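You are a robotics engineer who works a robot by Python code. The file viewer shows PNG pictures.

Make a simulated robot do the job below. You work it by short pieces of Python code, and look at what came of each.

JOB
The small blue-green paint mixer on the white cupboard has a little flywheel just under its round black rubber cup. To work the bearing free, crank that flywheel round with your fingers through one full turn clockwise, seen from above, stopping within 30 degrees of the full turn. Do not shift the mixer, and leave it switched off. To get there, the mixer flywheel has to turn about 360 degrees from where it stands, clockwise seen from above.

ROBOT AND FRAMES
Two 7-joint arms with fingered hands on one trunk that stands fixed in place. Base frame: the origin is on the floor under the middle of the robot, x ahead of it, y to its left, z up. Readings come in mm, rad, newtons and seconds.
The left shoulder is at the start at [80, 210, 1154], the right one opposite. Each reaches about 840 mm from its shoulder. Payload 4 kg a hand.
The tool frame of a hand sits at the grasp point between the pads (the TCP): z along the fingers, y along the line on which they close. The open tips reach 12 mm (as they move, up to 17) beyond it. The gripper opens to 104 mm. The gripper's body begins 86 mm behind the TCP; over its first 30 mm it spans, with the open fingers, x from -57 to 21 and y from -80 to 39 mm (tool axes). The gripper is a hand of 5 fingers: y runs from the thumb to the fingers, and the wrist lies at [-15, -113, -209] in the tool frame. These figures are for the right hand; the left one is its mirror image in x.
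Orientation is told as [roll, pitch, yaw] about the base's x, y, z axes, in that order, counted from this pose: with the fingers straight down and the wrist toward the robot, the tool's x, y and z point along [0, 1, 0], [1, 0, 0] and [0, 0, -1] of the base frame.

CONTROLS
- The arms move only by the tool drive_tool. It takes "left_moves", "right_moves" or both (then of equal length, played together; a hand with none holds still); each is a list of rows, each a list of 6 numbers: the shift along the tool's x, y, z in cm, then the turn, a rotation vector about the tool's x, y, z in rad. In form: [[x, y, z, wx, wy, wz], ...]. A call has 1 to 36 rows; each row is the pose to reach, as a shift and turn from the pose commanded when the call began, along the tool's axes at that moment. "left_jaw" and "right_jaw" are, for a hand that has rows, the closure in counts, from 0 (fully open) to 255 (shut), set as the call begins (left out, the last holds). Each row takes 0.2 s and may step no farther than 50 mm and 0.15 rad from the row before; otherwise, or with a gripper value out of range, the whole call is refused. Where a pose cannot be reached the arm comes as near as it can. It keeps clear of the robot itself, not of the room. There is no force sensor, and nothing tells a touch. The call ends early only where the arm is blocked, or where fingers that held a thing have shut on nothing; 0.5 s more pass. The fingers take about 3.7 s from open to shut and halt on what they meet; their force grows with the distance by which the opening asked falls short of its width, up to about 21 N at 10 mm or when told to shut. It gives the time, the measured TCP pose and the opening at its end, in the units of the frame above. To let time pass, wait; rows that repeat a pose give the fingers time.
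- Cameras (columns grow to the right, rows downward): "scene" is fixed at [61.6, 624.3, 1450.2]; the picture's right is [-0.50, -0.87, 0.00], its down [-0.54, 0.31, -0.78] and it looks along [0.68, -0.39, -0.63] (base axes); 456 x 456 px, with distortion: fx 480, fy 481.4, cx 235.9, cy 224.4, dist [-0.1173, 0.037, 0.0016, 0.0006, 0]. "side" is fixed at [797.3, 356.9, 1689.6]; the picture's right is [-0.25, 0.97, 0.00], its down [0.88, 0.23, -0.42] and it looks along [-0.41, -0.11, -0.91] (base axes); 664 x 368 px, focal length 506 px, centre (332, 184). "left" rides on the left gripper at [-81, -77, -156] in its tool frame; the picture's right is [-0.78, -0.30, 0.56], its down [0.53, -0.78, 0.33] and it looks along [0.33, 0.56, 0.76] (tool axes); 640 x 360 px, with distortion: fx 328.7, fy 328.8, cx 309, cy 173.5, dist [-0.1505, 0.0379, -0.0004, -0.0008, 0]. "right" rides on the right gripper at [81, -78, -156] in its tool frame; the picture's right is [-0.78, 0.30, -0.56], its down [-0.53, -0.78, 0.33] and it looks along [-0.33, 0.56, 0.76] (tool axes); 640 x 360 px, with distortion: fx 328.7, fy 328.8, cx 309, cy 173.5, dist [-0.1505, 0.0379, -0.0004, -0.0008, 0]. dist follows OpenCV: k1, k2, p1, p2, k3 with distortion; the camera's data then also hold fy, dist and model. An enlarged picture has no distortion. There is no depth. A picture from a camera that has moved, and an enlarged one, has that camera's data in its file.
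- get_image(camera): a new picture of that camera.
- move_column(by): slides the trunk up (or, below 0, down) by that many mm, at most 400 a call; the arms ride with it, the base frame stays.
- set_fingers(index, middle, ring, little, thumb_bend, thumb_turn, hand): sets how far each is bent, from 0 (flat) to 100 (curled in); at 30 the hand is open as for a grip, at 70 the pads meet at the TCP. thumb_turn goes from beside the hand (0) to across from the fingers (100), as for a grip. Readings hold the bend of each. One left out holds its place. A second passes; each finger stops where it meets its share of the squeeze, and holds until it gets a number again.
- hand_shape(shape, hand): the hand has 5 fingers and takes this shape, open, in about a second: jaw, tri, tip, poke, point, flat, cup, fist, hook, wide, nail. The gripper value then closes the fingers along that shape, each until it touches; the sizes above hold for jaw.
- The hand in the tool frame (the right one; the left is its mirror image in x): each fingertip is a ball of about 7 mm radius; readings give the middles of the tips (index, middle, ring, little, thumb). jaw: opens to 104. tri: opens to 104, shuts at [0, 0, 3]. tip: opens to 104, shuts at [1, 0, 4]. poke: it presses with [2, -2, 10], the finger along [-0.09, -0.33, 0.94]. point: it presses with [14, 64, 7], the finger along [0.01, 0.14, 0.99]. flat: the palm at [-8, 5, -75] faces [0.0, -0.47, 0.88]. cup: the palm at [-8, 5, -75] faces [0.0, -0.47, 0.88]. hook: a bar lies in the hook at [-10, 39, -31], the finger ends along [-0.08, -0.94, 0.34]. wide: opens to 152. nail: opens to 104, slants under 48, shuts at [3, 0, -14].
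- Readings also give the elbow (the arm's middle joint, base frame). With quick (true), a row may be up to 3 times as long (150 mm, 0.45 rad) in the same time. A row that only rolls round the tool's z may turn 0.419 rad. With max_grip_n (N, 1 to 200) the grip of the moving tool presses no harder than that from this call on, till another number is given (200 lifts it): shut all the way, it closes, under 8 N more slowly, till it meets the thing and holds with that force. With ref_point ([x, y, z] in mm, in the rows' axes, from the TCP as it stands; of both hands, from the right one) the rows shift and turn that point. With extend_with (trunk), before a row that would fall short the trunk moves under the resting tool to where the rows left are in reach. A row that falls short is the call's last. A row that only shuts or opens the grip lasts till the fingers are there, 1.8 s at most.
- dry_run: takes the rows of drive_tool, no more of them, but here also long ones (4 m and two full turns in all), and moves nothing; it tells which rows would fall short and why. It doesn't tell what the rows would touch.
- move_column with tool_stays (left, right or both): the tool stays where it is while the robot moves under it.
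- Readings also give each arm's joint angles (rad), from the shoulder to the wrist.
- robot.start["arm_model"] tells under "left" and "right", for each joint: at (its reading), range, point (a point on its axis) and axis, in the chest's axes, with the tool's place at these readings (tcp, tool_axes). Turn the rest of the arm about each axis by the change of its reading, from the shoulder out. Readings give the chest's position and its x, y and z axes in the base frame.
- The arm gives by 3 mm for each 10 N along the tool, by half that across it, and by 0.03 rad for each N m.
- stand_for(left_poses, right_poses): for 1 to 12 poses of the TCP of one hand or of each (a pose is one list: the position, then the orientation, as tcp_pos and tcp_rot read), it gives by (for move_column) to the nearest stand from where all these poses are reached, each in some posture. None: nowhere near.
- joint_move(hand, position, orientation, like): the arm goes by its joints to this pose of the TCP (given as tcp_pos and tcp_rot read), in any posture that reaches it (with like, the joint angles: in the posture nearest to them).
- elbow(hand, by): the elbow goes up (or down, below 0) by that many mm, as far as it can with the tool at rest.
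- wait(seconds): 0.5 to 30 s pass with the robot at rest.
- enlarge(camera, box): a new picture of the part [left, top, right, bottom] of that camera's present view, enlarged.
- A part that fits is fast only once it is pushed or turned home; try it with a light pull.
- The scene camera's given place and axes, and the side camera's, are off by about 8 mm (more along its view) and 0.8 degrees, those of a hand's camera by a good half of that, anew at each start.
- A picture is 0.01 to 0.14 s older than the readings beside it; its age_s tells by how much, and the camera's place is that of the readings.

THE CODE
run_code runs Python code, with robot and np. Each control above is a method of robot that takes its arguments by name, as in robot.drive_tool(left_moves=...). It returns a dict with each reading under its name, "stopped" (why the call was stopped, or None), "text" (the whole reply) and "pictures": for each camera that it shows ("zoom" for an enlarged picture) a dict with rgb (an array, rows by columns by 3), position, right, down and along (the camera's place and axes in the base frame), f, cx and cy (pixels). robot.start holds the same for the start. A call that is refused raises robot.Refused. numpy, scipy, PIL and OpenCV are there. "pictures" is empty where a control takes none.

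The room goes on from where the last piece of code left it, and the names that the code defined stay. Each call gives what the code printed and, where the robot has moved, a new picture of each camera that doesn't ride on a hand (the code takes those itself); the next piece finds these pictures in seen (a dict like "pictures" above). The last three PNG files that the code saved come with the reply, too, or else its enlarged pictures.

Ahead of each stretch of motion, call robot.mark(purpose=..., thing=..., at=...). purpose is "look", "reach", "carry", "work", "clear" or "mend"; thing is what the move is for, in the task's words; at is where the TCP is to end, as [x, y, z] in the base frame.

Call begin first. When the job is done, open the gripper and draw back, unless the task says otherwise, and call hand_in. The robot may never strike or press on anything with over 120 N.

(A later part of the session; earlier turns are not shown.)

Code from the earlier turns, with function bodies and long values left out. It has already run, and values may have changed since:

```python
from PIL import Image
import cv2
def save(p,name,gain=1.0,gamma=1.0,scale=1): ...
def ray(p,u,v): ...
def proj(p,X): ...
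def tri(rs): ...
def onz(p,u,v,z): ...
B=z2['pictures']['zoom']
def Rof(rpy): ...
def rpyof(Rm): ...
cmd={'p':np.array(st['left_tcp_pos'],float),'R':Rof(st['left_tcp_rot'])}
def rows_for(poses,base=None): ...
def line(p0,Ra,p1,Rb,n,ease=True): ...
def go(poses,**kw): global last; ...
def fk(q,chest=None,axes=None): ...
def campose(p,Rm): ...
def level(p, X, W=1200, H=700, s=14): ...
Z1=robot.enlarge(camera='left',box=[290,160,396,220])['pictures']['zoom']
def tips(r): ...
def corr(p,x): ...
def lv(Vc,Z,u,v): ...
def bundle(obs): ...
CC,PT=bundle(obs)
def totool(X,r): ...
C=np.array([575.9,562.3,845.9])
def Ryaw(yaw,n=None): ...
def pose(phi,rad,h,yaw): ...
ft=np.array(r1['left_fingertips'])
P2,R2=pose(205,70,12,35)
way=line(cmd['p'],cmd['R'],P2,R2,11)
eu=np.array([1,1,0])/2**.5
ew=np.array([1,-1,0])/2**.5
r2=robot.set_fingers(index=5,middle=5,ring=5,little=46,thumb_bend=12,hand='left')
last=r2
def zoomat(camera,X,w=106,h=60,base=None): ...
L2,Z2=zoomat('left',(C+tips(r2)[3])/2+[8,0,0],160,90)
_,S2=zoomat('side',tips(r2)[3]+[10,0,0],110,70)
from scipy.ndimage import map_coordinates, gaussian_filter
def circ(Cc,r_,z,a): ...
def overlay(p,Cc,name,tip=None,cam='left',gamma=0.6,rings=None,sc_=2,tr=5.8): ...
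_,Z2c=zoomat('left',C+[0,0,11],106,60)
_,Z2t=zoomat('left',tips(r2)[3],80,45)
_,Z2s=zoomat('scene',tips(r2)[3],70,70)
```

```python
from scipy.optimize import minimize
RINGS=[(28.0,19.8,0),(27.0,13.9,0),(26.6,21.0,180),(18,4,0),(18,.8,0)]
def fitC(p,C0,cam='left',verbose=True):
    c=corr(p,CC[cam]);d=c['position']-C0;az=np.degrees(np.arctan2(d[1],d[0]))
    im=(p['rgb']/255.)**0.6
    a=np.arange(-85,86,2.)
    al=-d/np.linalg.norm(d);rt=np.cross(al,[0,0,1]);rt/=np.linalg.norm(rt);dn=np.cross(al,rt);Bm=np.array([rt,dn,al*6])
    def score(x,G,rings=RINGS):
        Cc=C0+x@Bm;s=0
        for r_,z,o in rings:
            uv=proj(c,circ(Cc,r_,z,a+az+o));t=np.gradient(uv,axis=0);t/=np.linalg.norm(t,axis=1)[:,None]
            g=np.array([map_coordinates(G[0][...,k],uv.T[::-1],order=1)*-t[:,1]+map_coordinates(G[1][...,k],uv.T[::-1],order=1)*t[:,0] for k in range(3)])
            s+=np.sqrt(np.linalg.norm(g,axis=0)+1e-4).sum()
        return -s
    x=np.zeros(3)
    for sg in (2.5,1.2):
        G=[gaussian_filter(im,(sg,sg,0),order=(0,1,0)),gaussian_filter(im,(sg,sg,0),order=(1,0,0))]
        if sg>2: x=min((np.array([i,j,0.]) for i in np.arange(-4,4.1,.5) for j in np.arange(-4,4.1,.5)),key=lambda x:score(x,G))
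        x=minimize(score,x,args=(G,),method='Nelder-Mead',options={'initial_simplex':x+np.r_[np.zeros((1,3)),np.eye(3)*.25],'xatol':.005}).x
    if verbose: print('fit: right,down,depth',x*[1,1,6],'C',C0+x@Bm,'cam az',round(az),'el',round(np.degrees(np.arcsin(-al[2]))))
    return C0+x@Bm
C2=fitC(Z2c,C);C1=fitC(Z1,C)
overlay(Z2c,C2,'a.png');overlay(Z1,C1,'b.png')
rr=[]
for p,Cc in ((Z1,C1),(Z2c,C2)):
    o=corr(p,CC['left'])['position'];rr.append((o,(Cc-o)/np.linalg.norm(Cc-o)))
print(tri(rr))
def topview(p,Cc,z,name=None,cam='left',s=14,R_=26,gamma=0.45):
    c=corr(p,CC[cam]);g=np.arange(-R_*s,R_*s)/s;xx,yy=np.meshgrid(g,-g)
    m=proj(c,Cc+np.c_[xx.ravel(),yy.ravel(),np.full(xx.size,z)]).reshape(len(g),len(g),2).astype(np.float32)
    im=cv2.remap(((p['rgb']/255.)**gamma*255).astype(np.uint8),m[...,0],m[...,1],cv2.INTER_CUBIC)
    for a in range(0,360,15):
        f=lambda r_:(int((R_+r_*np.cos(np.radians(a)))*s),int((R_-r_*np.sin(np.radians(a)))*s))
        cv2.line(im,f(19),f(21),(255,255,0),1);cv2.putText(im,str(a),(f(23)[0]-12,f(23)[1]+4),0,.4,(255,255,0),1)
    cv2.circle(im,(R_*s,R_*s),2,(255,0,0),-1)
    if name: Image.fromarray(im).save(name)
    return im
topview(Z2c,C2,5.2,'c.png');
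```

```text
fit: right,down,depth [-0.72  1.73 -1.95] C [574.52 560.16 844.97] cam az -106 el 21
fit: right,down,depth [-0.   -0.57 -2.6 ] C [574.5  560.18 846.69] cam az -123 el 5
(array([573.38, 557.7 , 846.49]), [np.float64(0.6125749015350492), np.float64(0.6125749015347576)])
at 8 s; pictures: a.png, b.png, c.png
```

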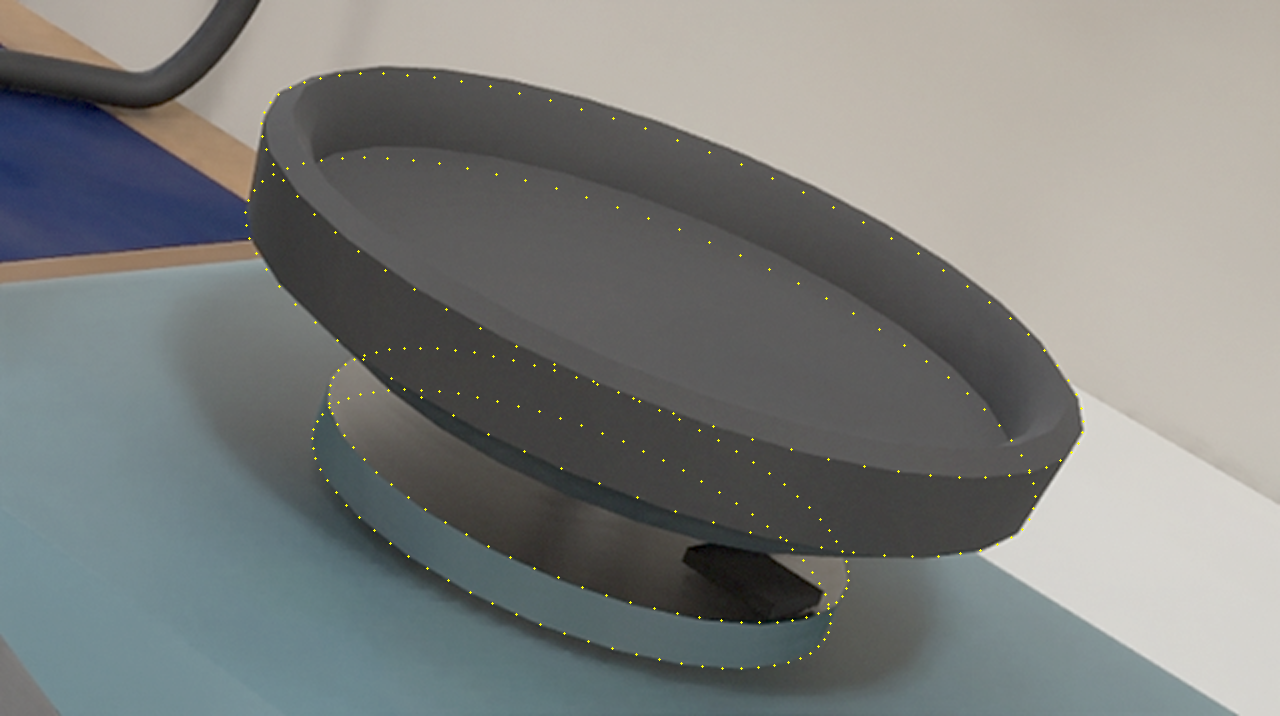

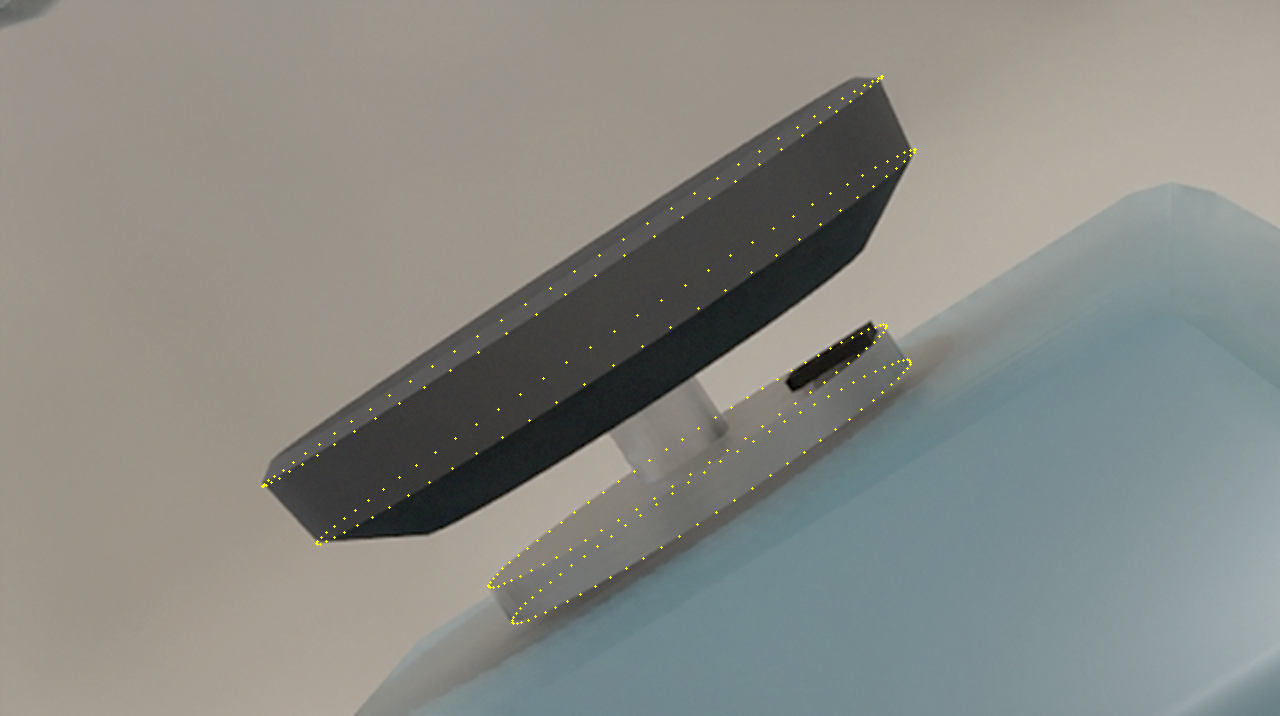

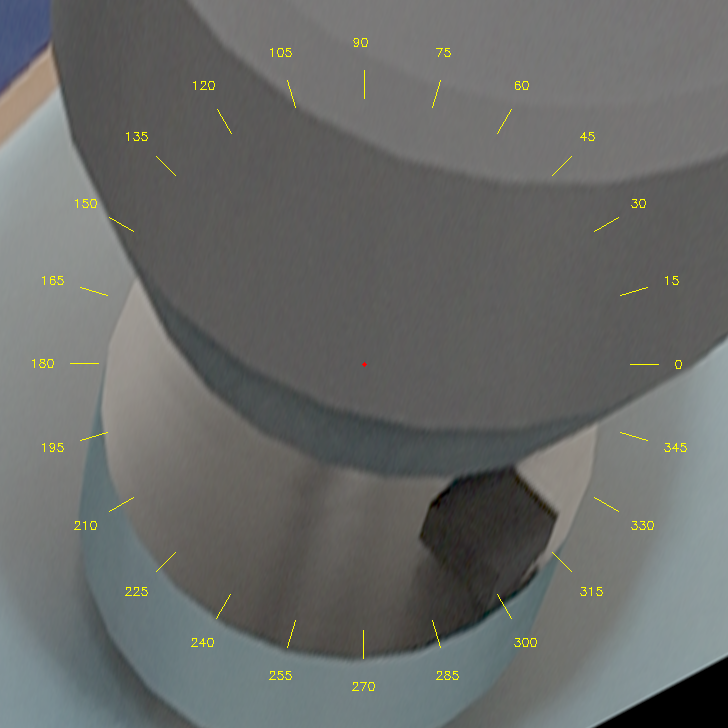

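```python
C=np.array([574.8,560.6,845.2])
tipL=np.array(r2['left_fingertips'][3])
REF=robot.enlarge(camera='side',box=[425,260,535,368])['pictures']['zoom']
def shift(a,b,box,m=14):
    l,t,r_,bt=box
    g=lambda p:cv2.GaussianBlur(np.sqrt(p['rgb'].astype(np.float32)),(0,0),1)
    res=cv2.matchTemplate(g(b)[t-m:bt+m,l-m:r_+m],g(a)[t:bt,l:r_],cv2.TM_CCOEFF_NORMED)
    _,mx,_,(i,j)=cv2.minMaxLoc(res)
    sub=lambda y0,y1,y2:0.5*(y0-y2)/(y0-2*y1+y2)
    di=sub(*res[j,i-1:i+2]) if 0<i<2*m else 0;dj=sub(*res[j-1:j+2,i]) if 0<j<2*m else 0
    cx_,cy_=(l+r_)/2,(t+bt)/2
    return (onz(a,cx_+i+di-m,cy_+j+dj-m,820)-onz(a,cx_,cy_,820))[:2],round(mx,2)
def mixer_shift():
    global NOW
    NOW=robot.enlarge(camera='side',box=[425,260,535,368])['pictures']['zoom']
    print('mixer shift mm:',*[(n,)+shift(B,NOW,b) for n,b in [('front right',(158,125,200,170)),('back right',(270,305,320,345)),('back left',(445,200,480,240)),('cup',(310,195,395,232))]])
log=[]
def check(r,names=('a.png','b.png'),top=None):
    global Zc,Cf
    _,Zc=zoomat('left',C+[-6,0,9],124,70)
    Cf=fitC(Zc,C);t=tips(r)[3]-Cf
    print('tip rel: phi %.1f r %.2f h %.2f'%(np.degrees(np.arctan2(t[1],t[0]))%360,np.hypot(*t[:2]),t[2]),'little',r['left_fingertips'][3],r['left_bend'])
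    mixer_shift();log.append((r,Zc,Cf,NOW))
    save(level(corr(Zc,CC['left']),Cf+[-6,0,8],s=15),names[0],gamma=0.55)
    if top: topview(Zc,Cf,5.2,top)
p3=pose(201,33,7.2,35)
robot.mark(purpose='reach',thing='mixer flywheel',at=p3[0].tolist())
r=go(line(cmd['p'],cmd['R'],*p3,6))
check(r)
```

```text
stopped None t 10.2 tcp [589.0, 510.3, 865.7] err [-0.77  0.1   0.94] rot err mrad [ 5.11  2.76 -1.17] gap 137.8 q [0.384, 0.375, -0.194, 1.079, -1.717, -0.969, 2.78]
fit: right,down,depth [ 0.76  0.04 -1.11] C [575.39 559.45 845.57] cam az -99 el 21
tip rel: phi 198.0 r 33.82 h 8.09 little [43.4, 41.4, -11.8] [14.0, 5.0, 5.0, 46.0, 14.0, 98.0]
mixer shift mm: ('front right', array([ 0.92, -6.94]), 0.88) ('back right', array([ 0.  , -0.01]), 1.0) ('back left', array([-0.21, -0.07]), 0.99) ('cup', array([-0.12,  0.11]), 0.99)
at 10 s; pictures: scene, side, a.png
```

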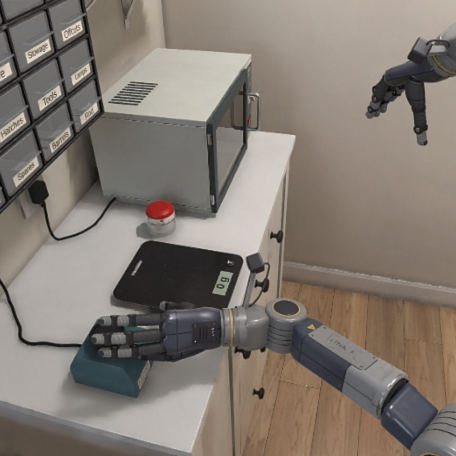

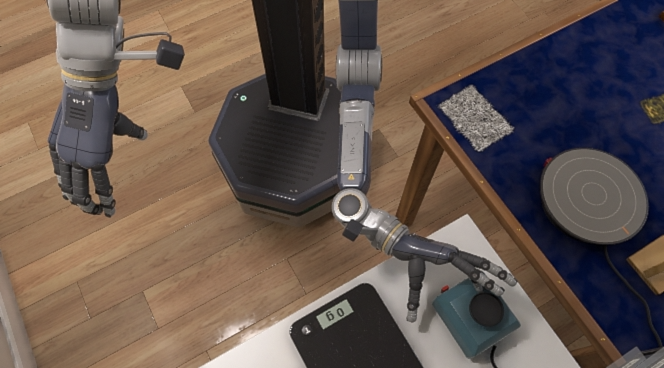

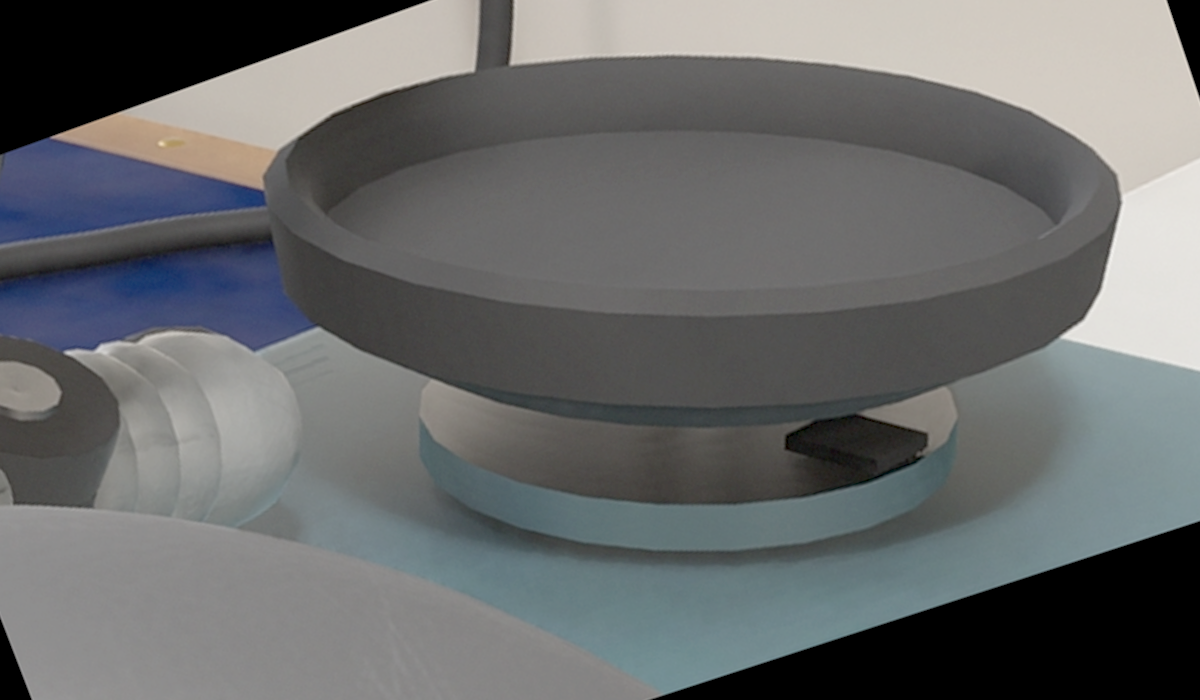

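```python
p4=pose(201,28,5.4,35)
robot.mark(purpose='reach',thing='mixer flywheel',at=p4[0].tolist())
r=go([pose(201,31.5,6.0,35),pose(201,29.7,5.5,35),p4])
check(r);save(NOW,'b.png',gamma=0.7,scale=2)
```

```text
stopped None t 11.3 tcp [592.8, 511.1, 864.5] err [-1.64 -0.89  1.54] rot err mrad [ 4.72  3.54 -0.67] gap 145.5 q [0.384, 0.389, -0.195, 1.056, -1.719, -0.97, 2.789]
fit: right,down,depth [ 0.15  0.72 -1.46] C [574.72 558.97 845.06] cam az -98 el 21
tip rel: phi 198.4 r 29.21 h 7.42 little [43.4, 41.4, -11.8] [8.0, 5.0, 5.0, 46.0, 15.0, 98.0]
mixer shift mm: ('front right', array([ 1.48, -6.84]), 0.9) ('back right', array([ 0.  , -0.02]), 1.0) ('back left', array([-0.27, -0.12]), 0.98) ('cup', array([-0.15,  0.13]), 0.99)
at 11 s; pictures: scene, side, a.png, b.png
```

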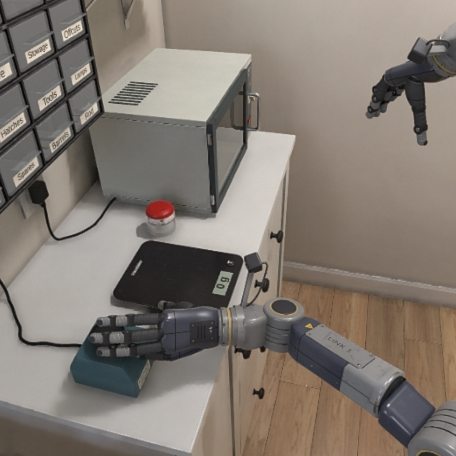

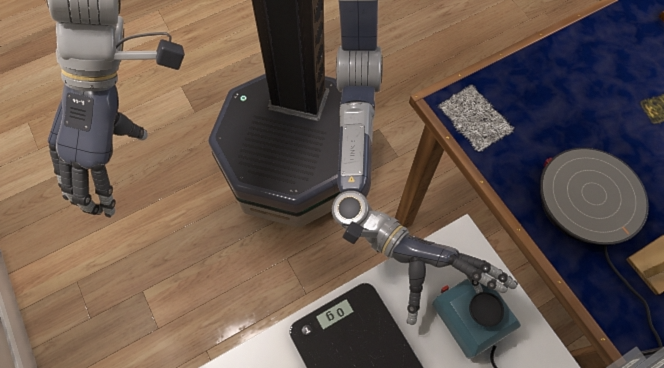

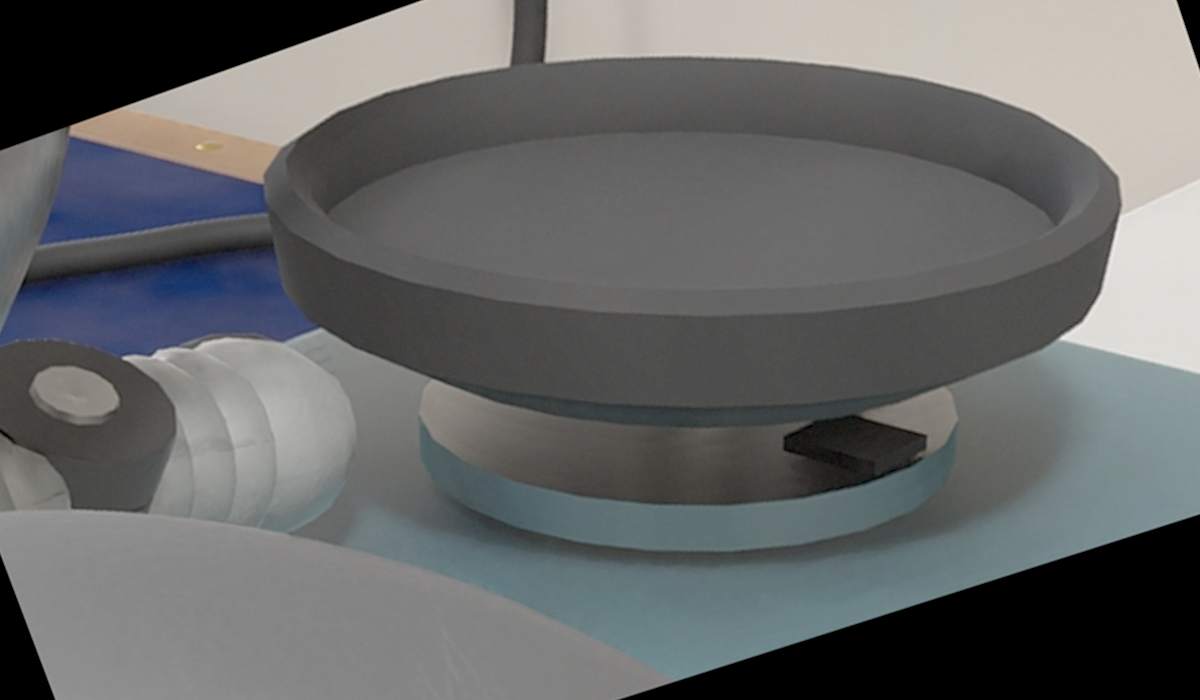

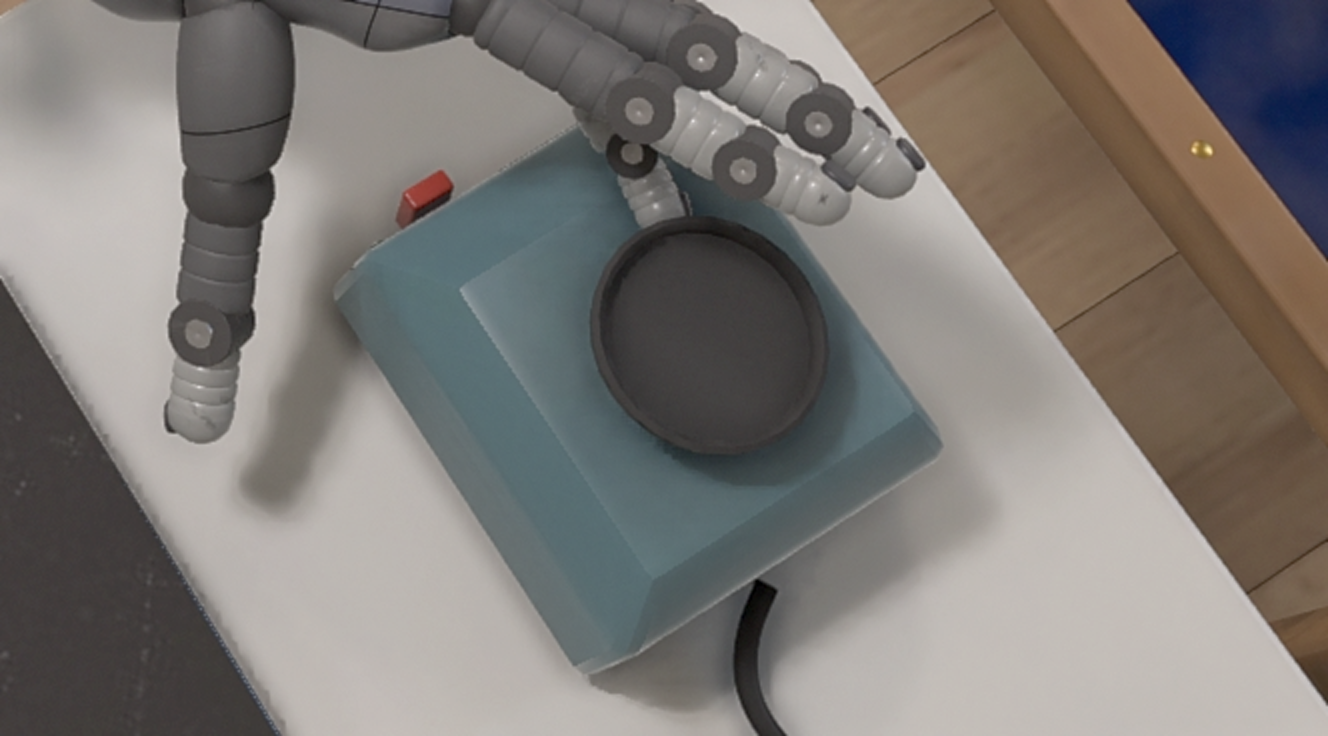

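```python
_,Sc=zoomat('side',C+[-12,0,12],100,56)
overlay(Sc,Cf,'a.png',tips(r)[3],cam='side',rings=[(28,19.8)])
overlay(Zc,Cf,'b.png',tips(r)[3])
def fitside(p,C0):
    c=corr(p,CC['side']);im=((p['rgb']/255.)**0.6)[...,1:].mean(2);G=[gaussian_filter(im,1.2,order=(0,1)),gaussian_filter(im,1.2,order=(1,0))]
    def score(x):
        uv=proj(c,circ(C0+[x[0],x[1],0],27.9+x[2],19.8,np.arange(0,360,2.)));t=np.gradient(uv,axis=0);t/=np.linalg.norm(t,axis=1)[:,None]
        return -np.sqrt(np.abs(map_coordinates(G[0],uv.T[::-1],order=1)*-t[:,1]+map_coordinates(G[1],uv.T[::-1],order=1)*t[:,0])+1e-4).sum()
    x=min((np.array([i,j,.3]) for i in np.arange(-5,5.1,.5) for j in np.arange(-5,5.1,.5)),key=score)
    x=minimize(score,x,method='Nelder-Mead',options={'initial_simplex':x+np.r_[np.zeros((1,3)),np.eye(3)*.25]}).x
    return C0+[x[0],x[1],0],x
print(fitside(Sc,Cf))
for rr_,*_ in log: print(fk(rr_['left_joint angles'],rr_['chest position'],rr_['chest axes'])[0],rr_['left_tcp_pos'],rr_['chest position'])
```

```text
(array([575.67, 562.45, 845.06]), array([0.96, 3.48, 0.31]))
[588.39 507.93 868.73] [589.0, 510.3, 865.7] [4.4, 0.1, 1153.9]
[591.81 509.75 866.95] [592.8, 511.1, 864.5] [4.4, 0.1, 1153.9]
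at 11 s; pictures: a.png, b.png
```

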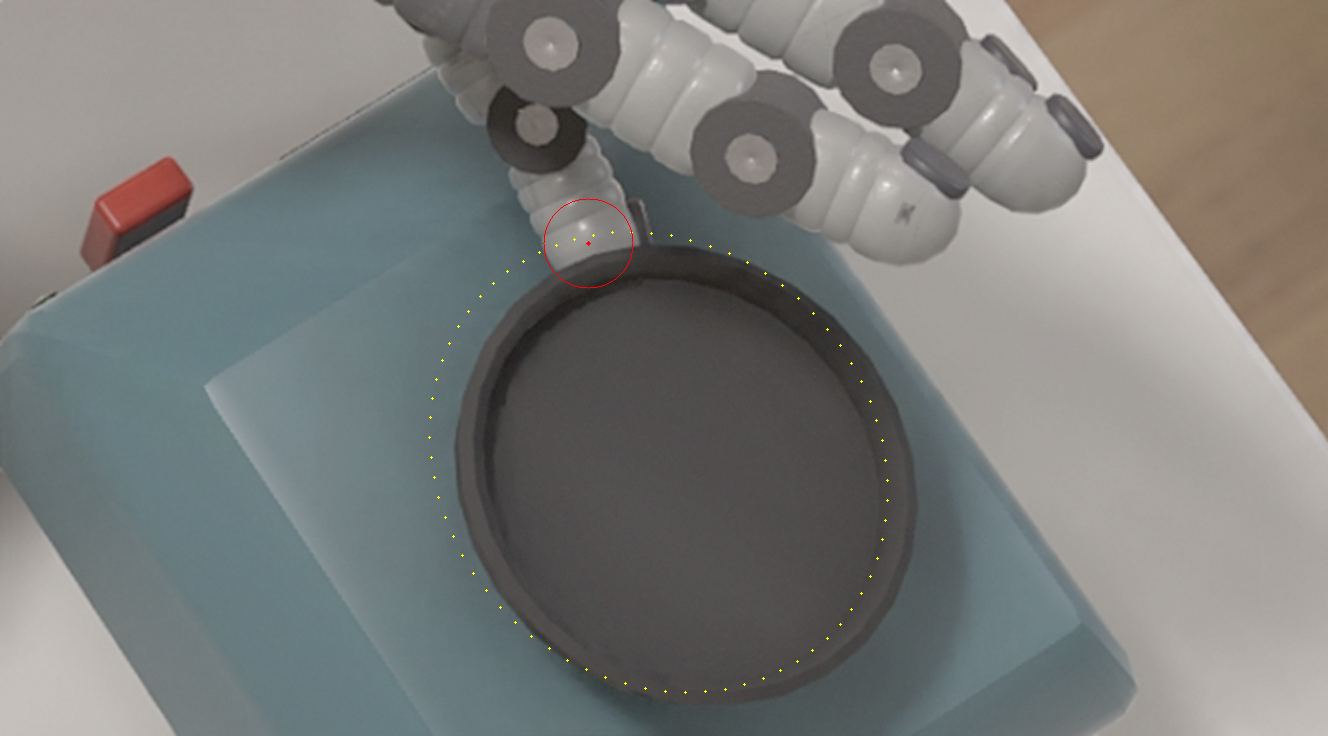

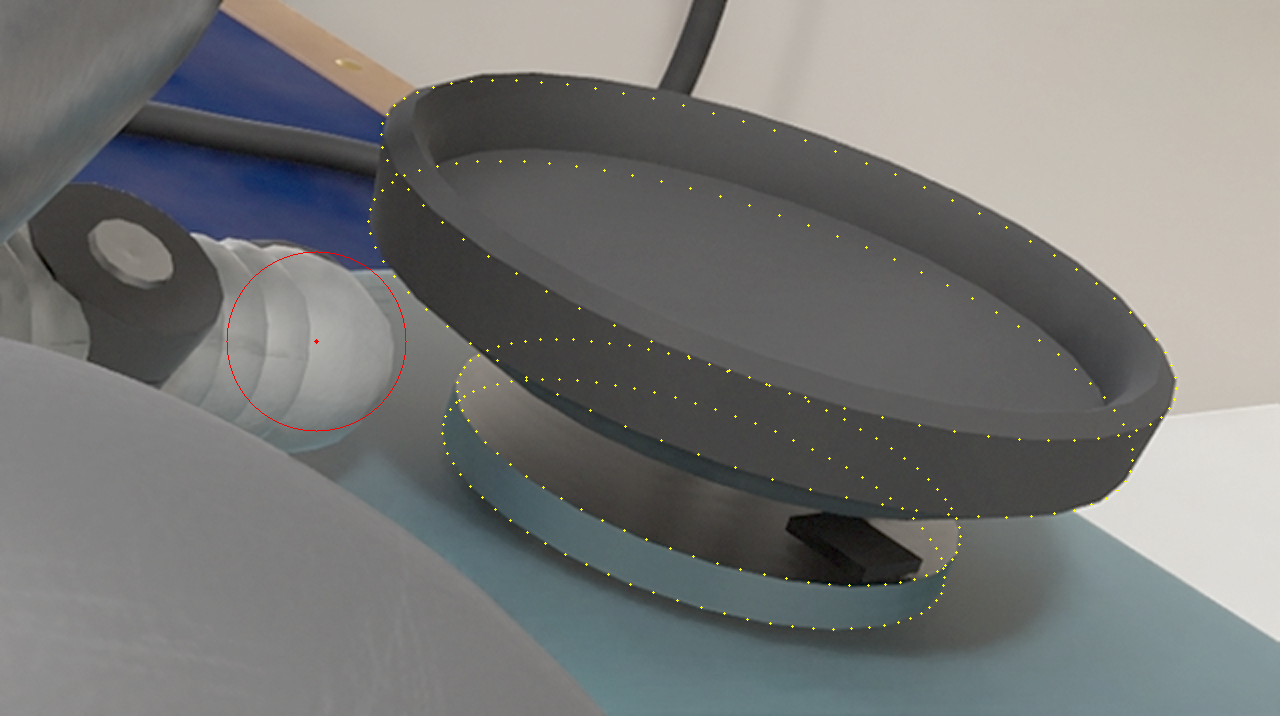

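```python
def pair(Zc,Cf,Sc):
    Cs,_=fitside(Sc,Cf);cl=corr(Zc,CC['left']);cs=corr(Sc,CC['side'])
    rs=[(c['position'],(X+[0,0,19.8]-c['position'])/np.linalg.norm(X+[0,0,19.8]-c['position'])) for c,X in ((cl,Cf),(cs,Cs))]
    X,e=tri(rs)
    for c,(o,d) in zip((cl,cs),rs): c['position']=c['position']+(X-o)-d*((X-o)@d)
    return cl,cs,X-[0,0,19.8],e
cl,cs,Ct,e=pair(Zc,Cf,Sc);print(Ct,e,'scale',np.linalg.norm(Ct-cl['position'])/np.linalg.norm(Cf-cl['position']))
hub,e=tri([ray(cl,133/2-.25,250/2-.25),ray(cs,536/2-.25,125/2-.25)]);print('hub',hub-Ct,e,totool(hub,r))
tv,e=tri([ray(cl,297/2-.25,346/2-.25),ray(cs,587/2-.25,238/2-.25)]);t=tv-Ct;print('tip',t,np.hypot(*t[:2]),np.degrees(np.arctan2(t[1],t[0]))%360,e,totool(tv,r))
print(tips(r)[3]-Ct)
```

```text
[575.31 562.76 843.89] [np.float64(0.056793005510008314), np.float64(0.05679300550988468)] scale 1.01727664419759
hub [-40.07 -23.09  14.65] [np.float64(0.27549516765891013), np.float64(0.2754951676592688)] [ 40.89  41.16 -28.25]
tip [-29.29 -13.22   7.99] 32.13090563615681 204.29543499590955 [np.float64(0.12345697197299188), np.float64(0.12345697197273721)] [ 44.29  41.3  -12.55]
[-28.31 -12.99   8.59]
at 11 s; pictures: none, as the robot has not moved
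```

```python
K=1.017
RINGS=[(28.0*K,19.8*K,0),(26.9*K,13.9*K,0),(26.6*K,21.0*K,180),(18*K,4*K,0),(18*K,.8*K,0)]
C=np.array([575.3,562.8,843.6])
vis=np.array([44.29,41.3,-12.55])-tipL
def mixer_shift():
    global NOW
    NOW=robot.enlarge(camera='side',box=[425,260,535,368])['pictures']['zoom']
    print('mixer shift mm:',*[(n,)+shift(B,NOW,b) for n,b in [('switch',(192,80,232,118)),('back right',(270,305,320,345)),('back left',(445,200,480,240)),('cup',(310,195,395,232))]])
ps=[pose(204.5,29,5.4,35),pose(204.5,28,4.6,35),pose(204.5,26.5,4.6,35)]
robot.mark(purpose='reach',thing='mixer flywheel',at=ps[-1][0].tolist())
r=go(ps)
check(r);save(NOW,'b.png',gamma=0.7,scale=2)
```

```text
stopped None t 12.4 tcp [595.3, 512.6, 863.5] err [-1.67 -0.64  2.94] rot err mrad [ 5.11  2.76 -1.17] gap 152.3 q [0.384, 0.4, -0.197, 1.035, -1.724, -0.97, 2.803]
fit: right,down,depth [ 0.09  0.02 -0.06] C [575.38 562.73 843.6 ] cam az -98 el 21
tip rel: phi 208.0 r 27.44 h 8.57 little [41.6, 40.0, -11.5] [2.0, 5.0, 5.0, 46.0, 17.0, 98.0]
mixer shift mm: ('switch', array([-0.17, -0.12]), 0.94) ('back right', array([ 0.  , -0.02]), 1.0) ('back left', array([-0.21, -0.  ]), 0.98) ('cup', array([-0.15,  0.12]), 0.99)
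at 12 s; pictures: scene, side, a.png, b.png
```

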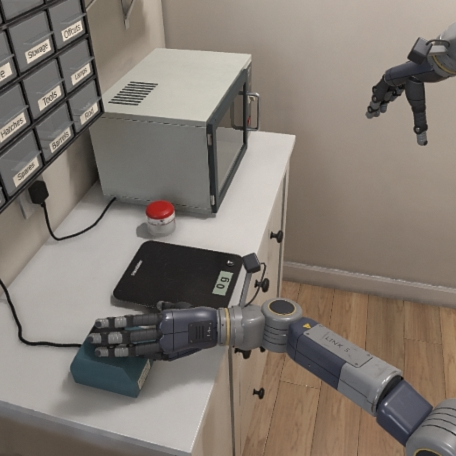

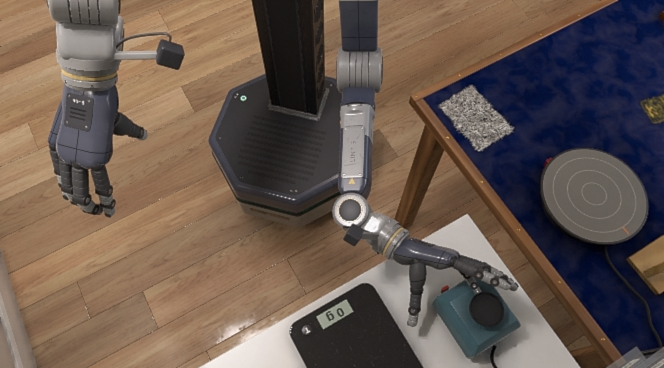

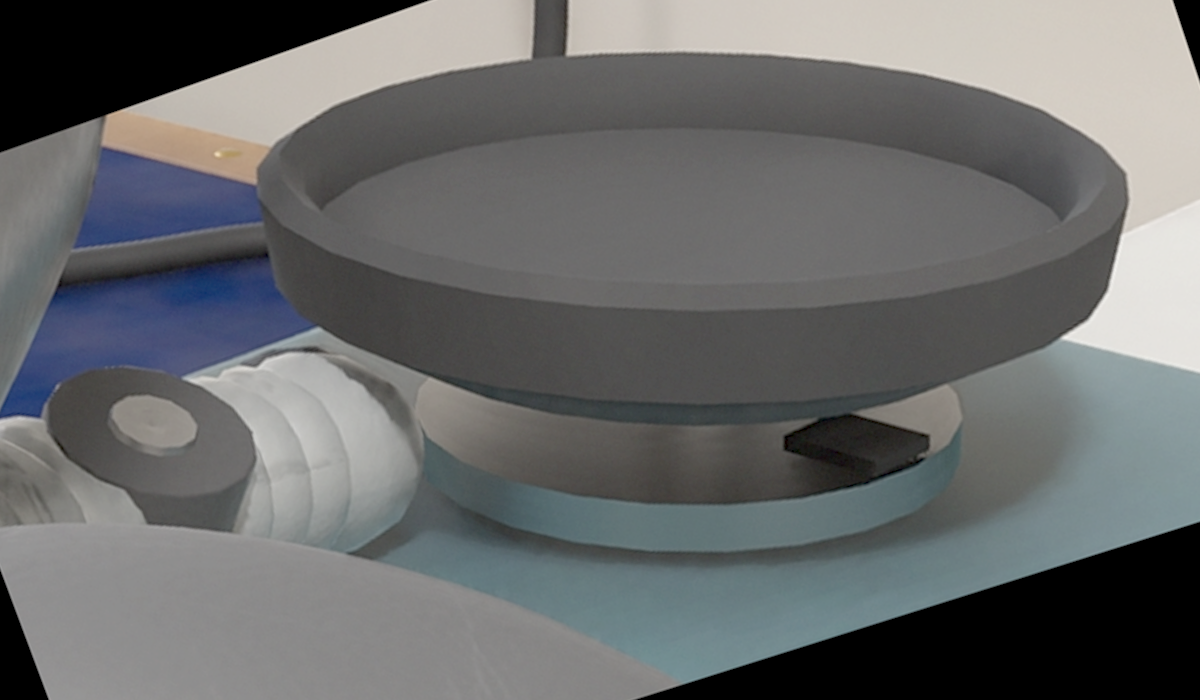

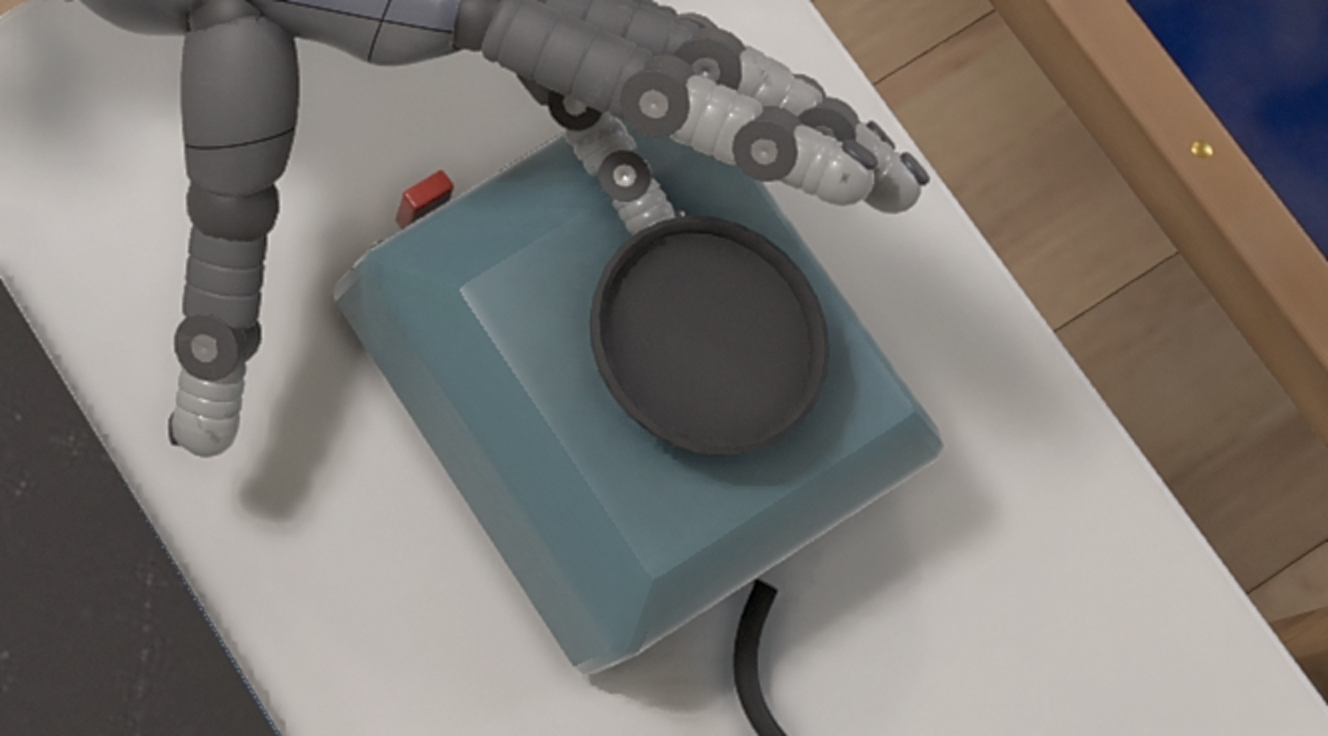

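```python
_,Sc=zoomat('side',C+[-22,-5,12],100,56)
overlay(Sc,C,'a.png',tips(r)[3],cam='side',rings=[(28.4,20.1)])
_,Zw=zoomat('left',C+[-22,-5,9],124,70)
overlay(Zw,Cf,'b.png',tips(r)[3],rings=[x[:2] for x in RINGS])
for rr_,*_ in log: print(fk(rr_['left_joint angles'],rr_['chest position'],rr_['chest axes'])[0],rr_['left_tcp_pos'],rr_['chest position'],rr_['left_fingertips'])
```

```text
[588.39 507.93 868.73] [589.0, 510.3, 865.7] [4.4, 0.1, 1153.9] [[-8.9, 78.9, -7.4], [11.7, 99.9, -12.9], [32.3, 91.3, -19.8], [43.4, 41.4, -11.8], [1.1, -73.2, -3.9]]
[591.81 509.75 866.95] [592.8, 511.1, 864.5] [4.4, 0.1, 1153.9] [[-9.4, 87.6, -14.0], [11.7, 99.9, -12.9], [32.3, 91.3, -19.8], [43.4, 41.4, -11.8], [1.1, -73.2, -3.9]]
[594.96 510.59 865.05] [595.3, 512.6, 863.5] [4.4, 0.1, 1153.9] [[-10.5, 93.3, -20.6], [11.7, 99.9, -12.9], [32.3, 91.3, -19.8], [41.6, 40.0, -11.5], [1.1, -73.2, -3.9]]
at 12 s; pictures: a.png, b.png
```

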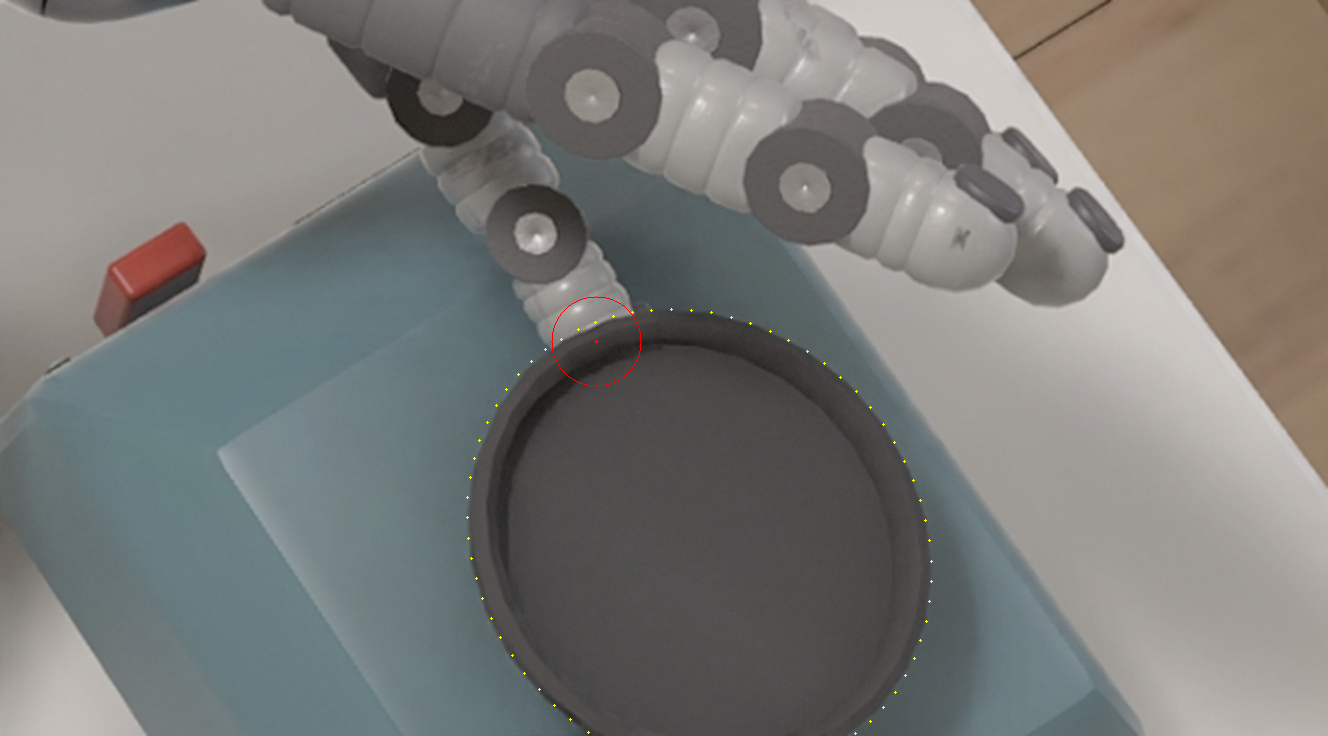

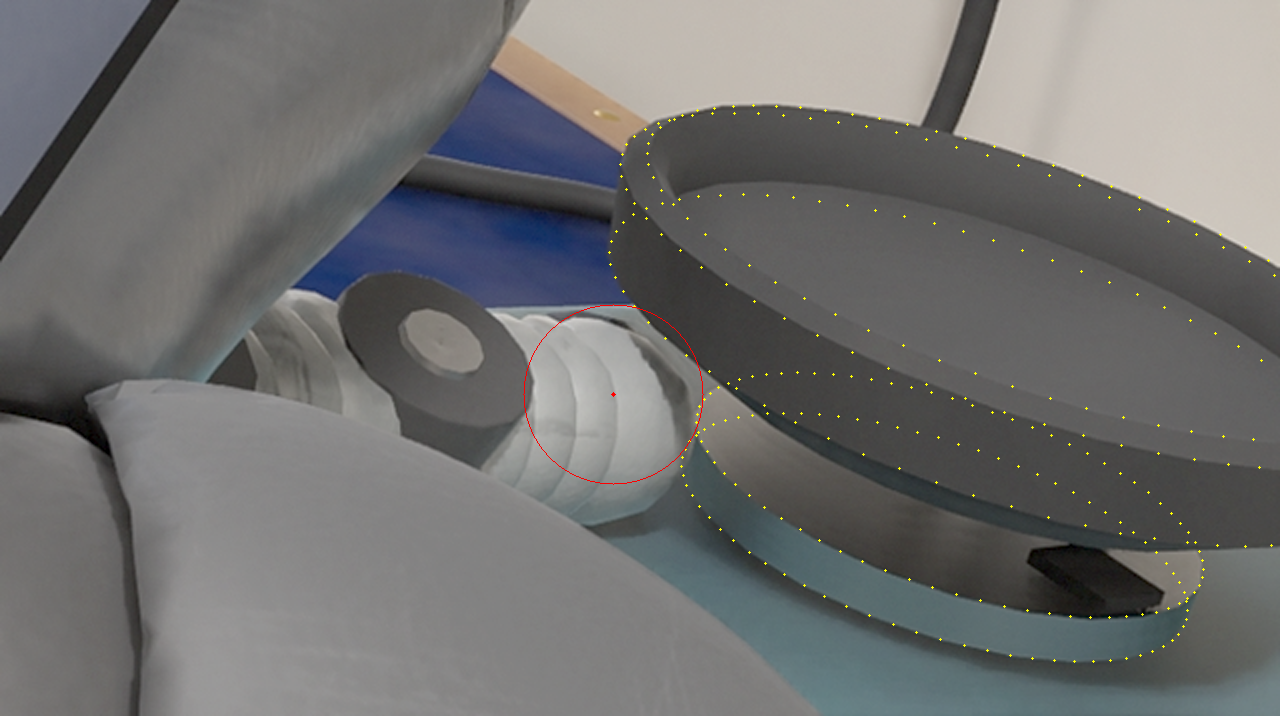

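```python
def rel(Zl,uvl,Ss,uvs,Cfit,name=''):
    cl=corr(Zl,CC['left']);cl['position']=cl['position']+(C-Cfit)
    cs_=corr(Ss,CC['side']);cs_['position']=cs['position']
    X,e=tri([ray(cl,uvl[0]/2-.25,uvl[1]/2-.25),ray(cs_,uvs[0]/2-.25,uvs[1]/2-.25)]);t=X-C
    print(name,'r %.2f phi %.1f h %.2f e %.2f'%(np.hypot(*t[:2]),np.degrees(np.arctan2(t[1],t[0]))%360,t[2],e[0]),'tool',totool(X-(C-Cfit),r))
    return X
rel(Zw,(442,343),Sc,(535,233),Cf,'hub');rel(Zw,(595,418),Sc,(594,345),Cf,'tip')
for rr_,_,c_,_ in log: print(np.array(rr_['left_tcp_pos'])-c_)
```

```text
hub r 42.02 phi 214.1 h 12.59 e 0.15 tool [ 40.05  37.87 -26.81]
tip r 27.71 phi 207.5 h 6.54 e 0.33 tool [ 43.48  39.21 -11.22]
[ 13.61 -49.15  20.13]
[ 18.08 -47.87  19.44]
[ 19.92 -50.13  19.9 ]
at 12 s; pictures: none, as the robot has not moved
```

```python
ps=[pose(204,25,4.3,35),pose(203.5,23.6,4.2,35),pose(203,22.7,4.2,35)]
robot.mark(purpose='reach',thing='mixer flywheel',at=ps[-1][0].tolist())
r=go(ps)
check(r,names=('c.png',))
def views():
    global Sc,Zw
    t=tips(last)[3];m=(t+C)/2+(t-C)*0.3
    _,Sc=zoomat('side',m+[0,0,5],100,56)
    overlay(Sc,C,'a.png',t,cam='side',rings=[(28.4,20.1)])
    _,Zw=zoomat('left',m+[0,0,3],124,70)
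    overlay(Zw,Cf,'b.png',t,rings=[x[:2] for x in RINGS])
views()
```

```text
stopped None t 13.6 tcp [599.0, 516.1, 860.7] err [-1.19  0.74  0.54] rot err mrad [0.24 1.32 2.33] gap 152.3 q [0.384, 0.415, -0.195, 1.014, -1.723, -0.972, 2.812]
fit: right,down,depth [ 1.24 -1.69 -0.52] C [576.55 562.79 845.36] cam az -97 el 22
tip rel: phi 190.1 r 27.99 h 6.95 little [43.1, 47.5, -14.2] [2.0, 5.0, 5.0, 41.0, 17.0, 98.0]
mixer shift mm: ('switch', array([-0.32,  0.12]), 0.95) ('back right', array([ 0.  , -0.02]), 1.0) ('back left', array([-0.24, -0.11]), 0.97) ('cup', array([-0.15,  0.13]), 0.98)
at 14 s; pictures: scene, side, c.png, a.png, b.png
```

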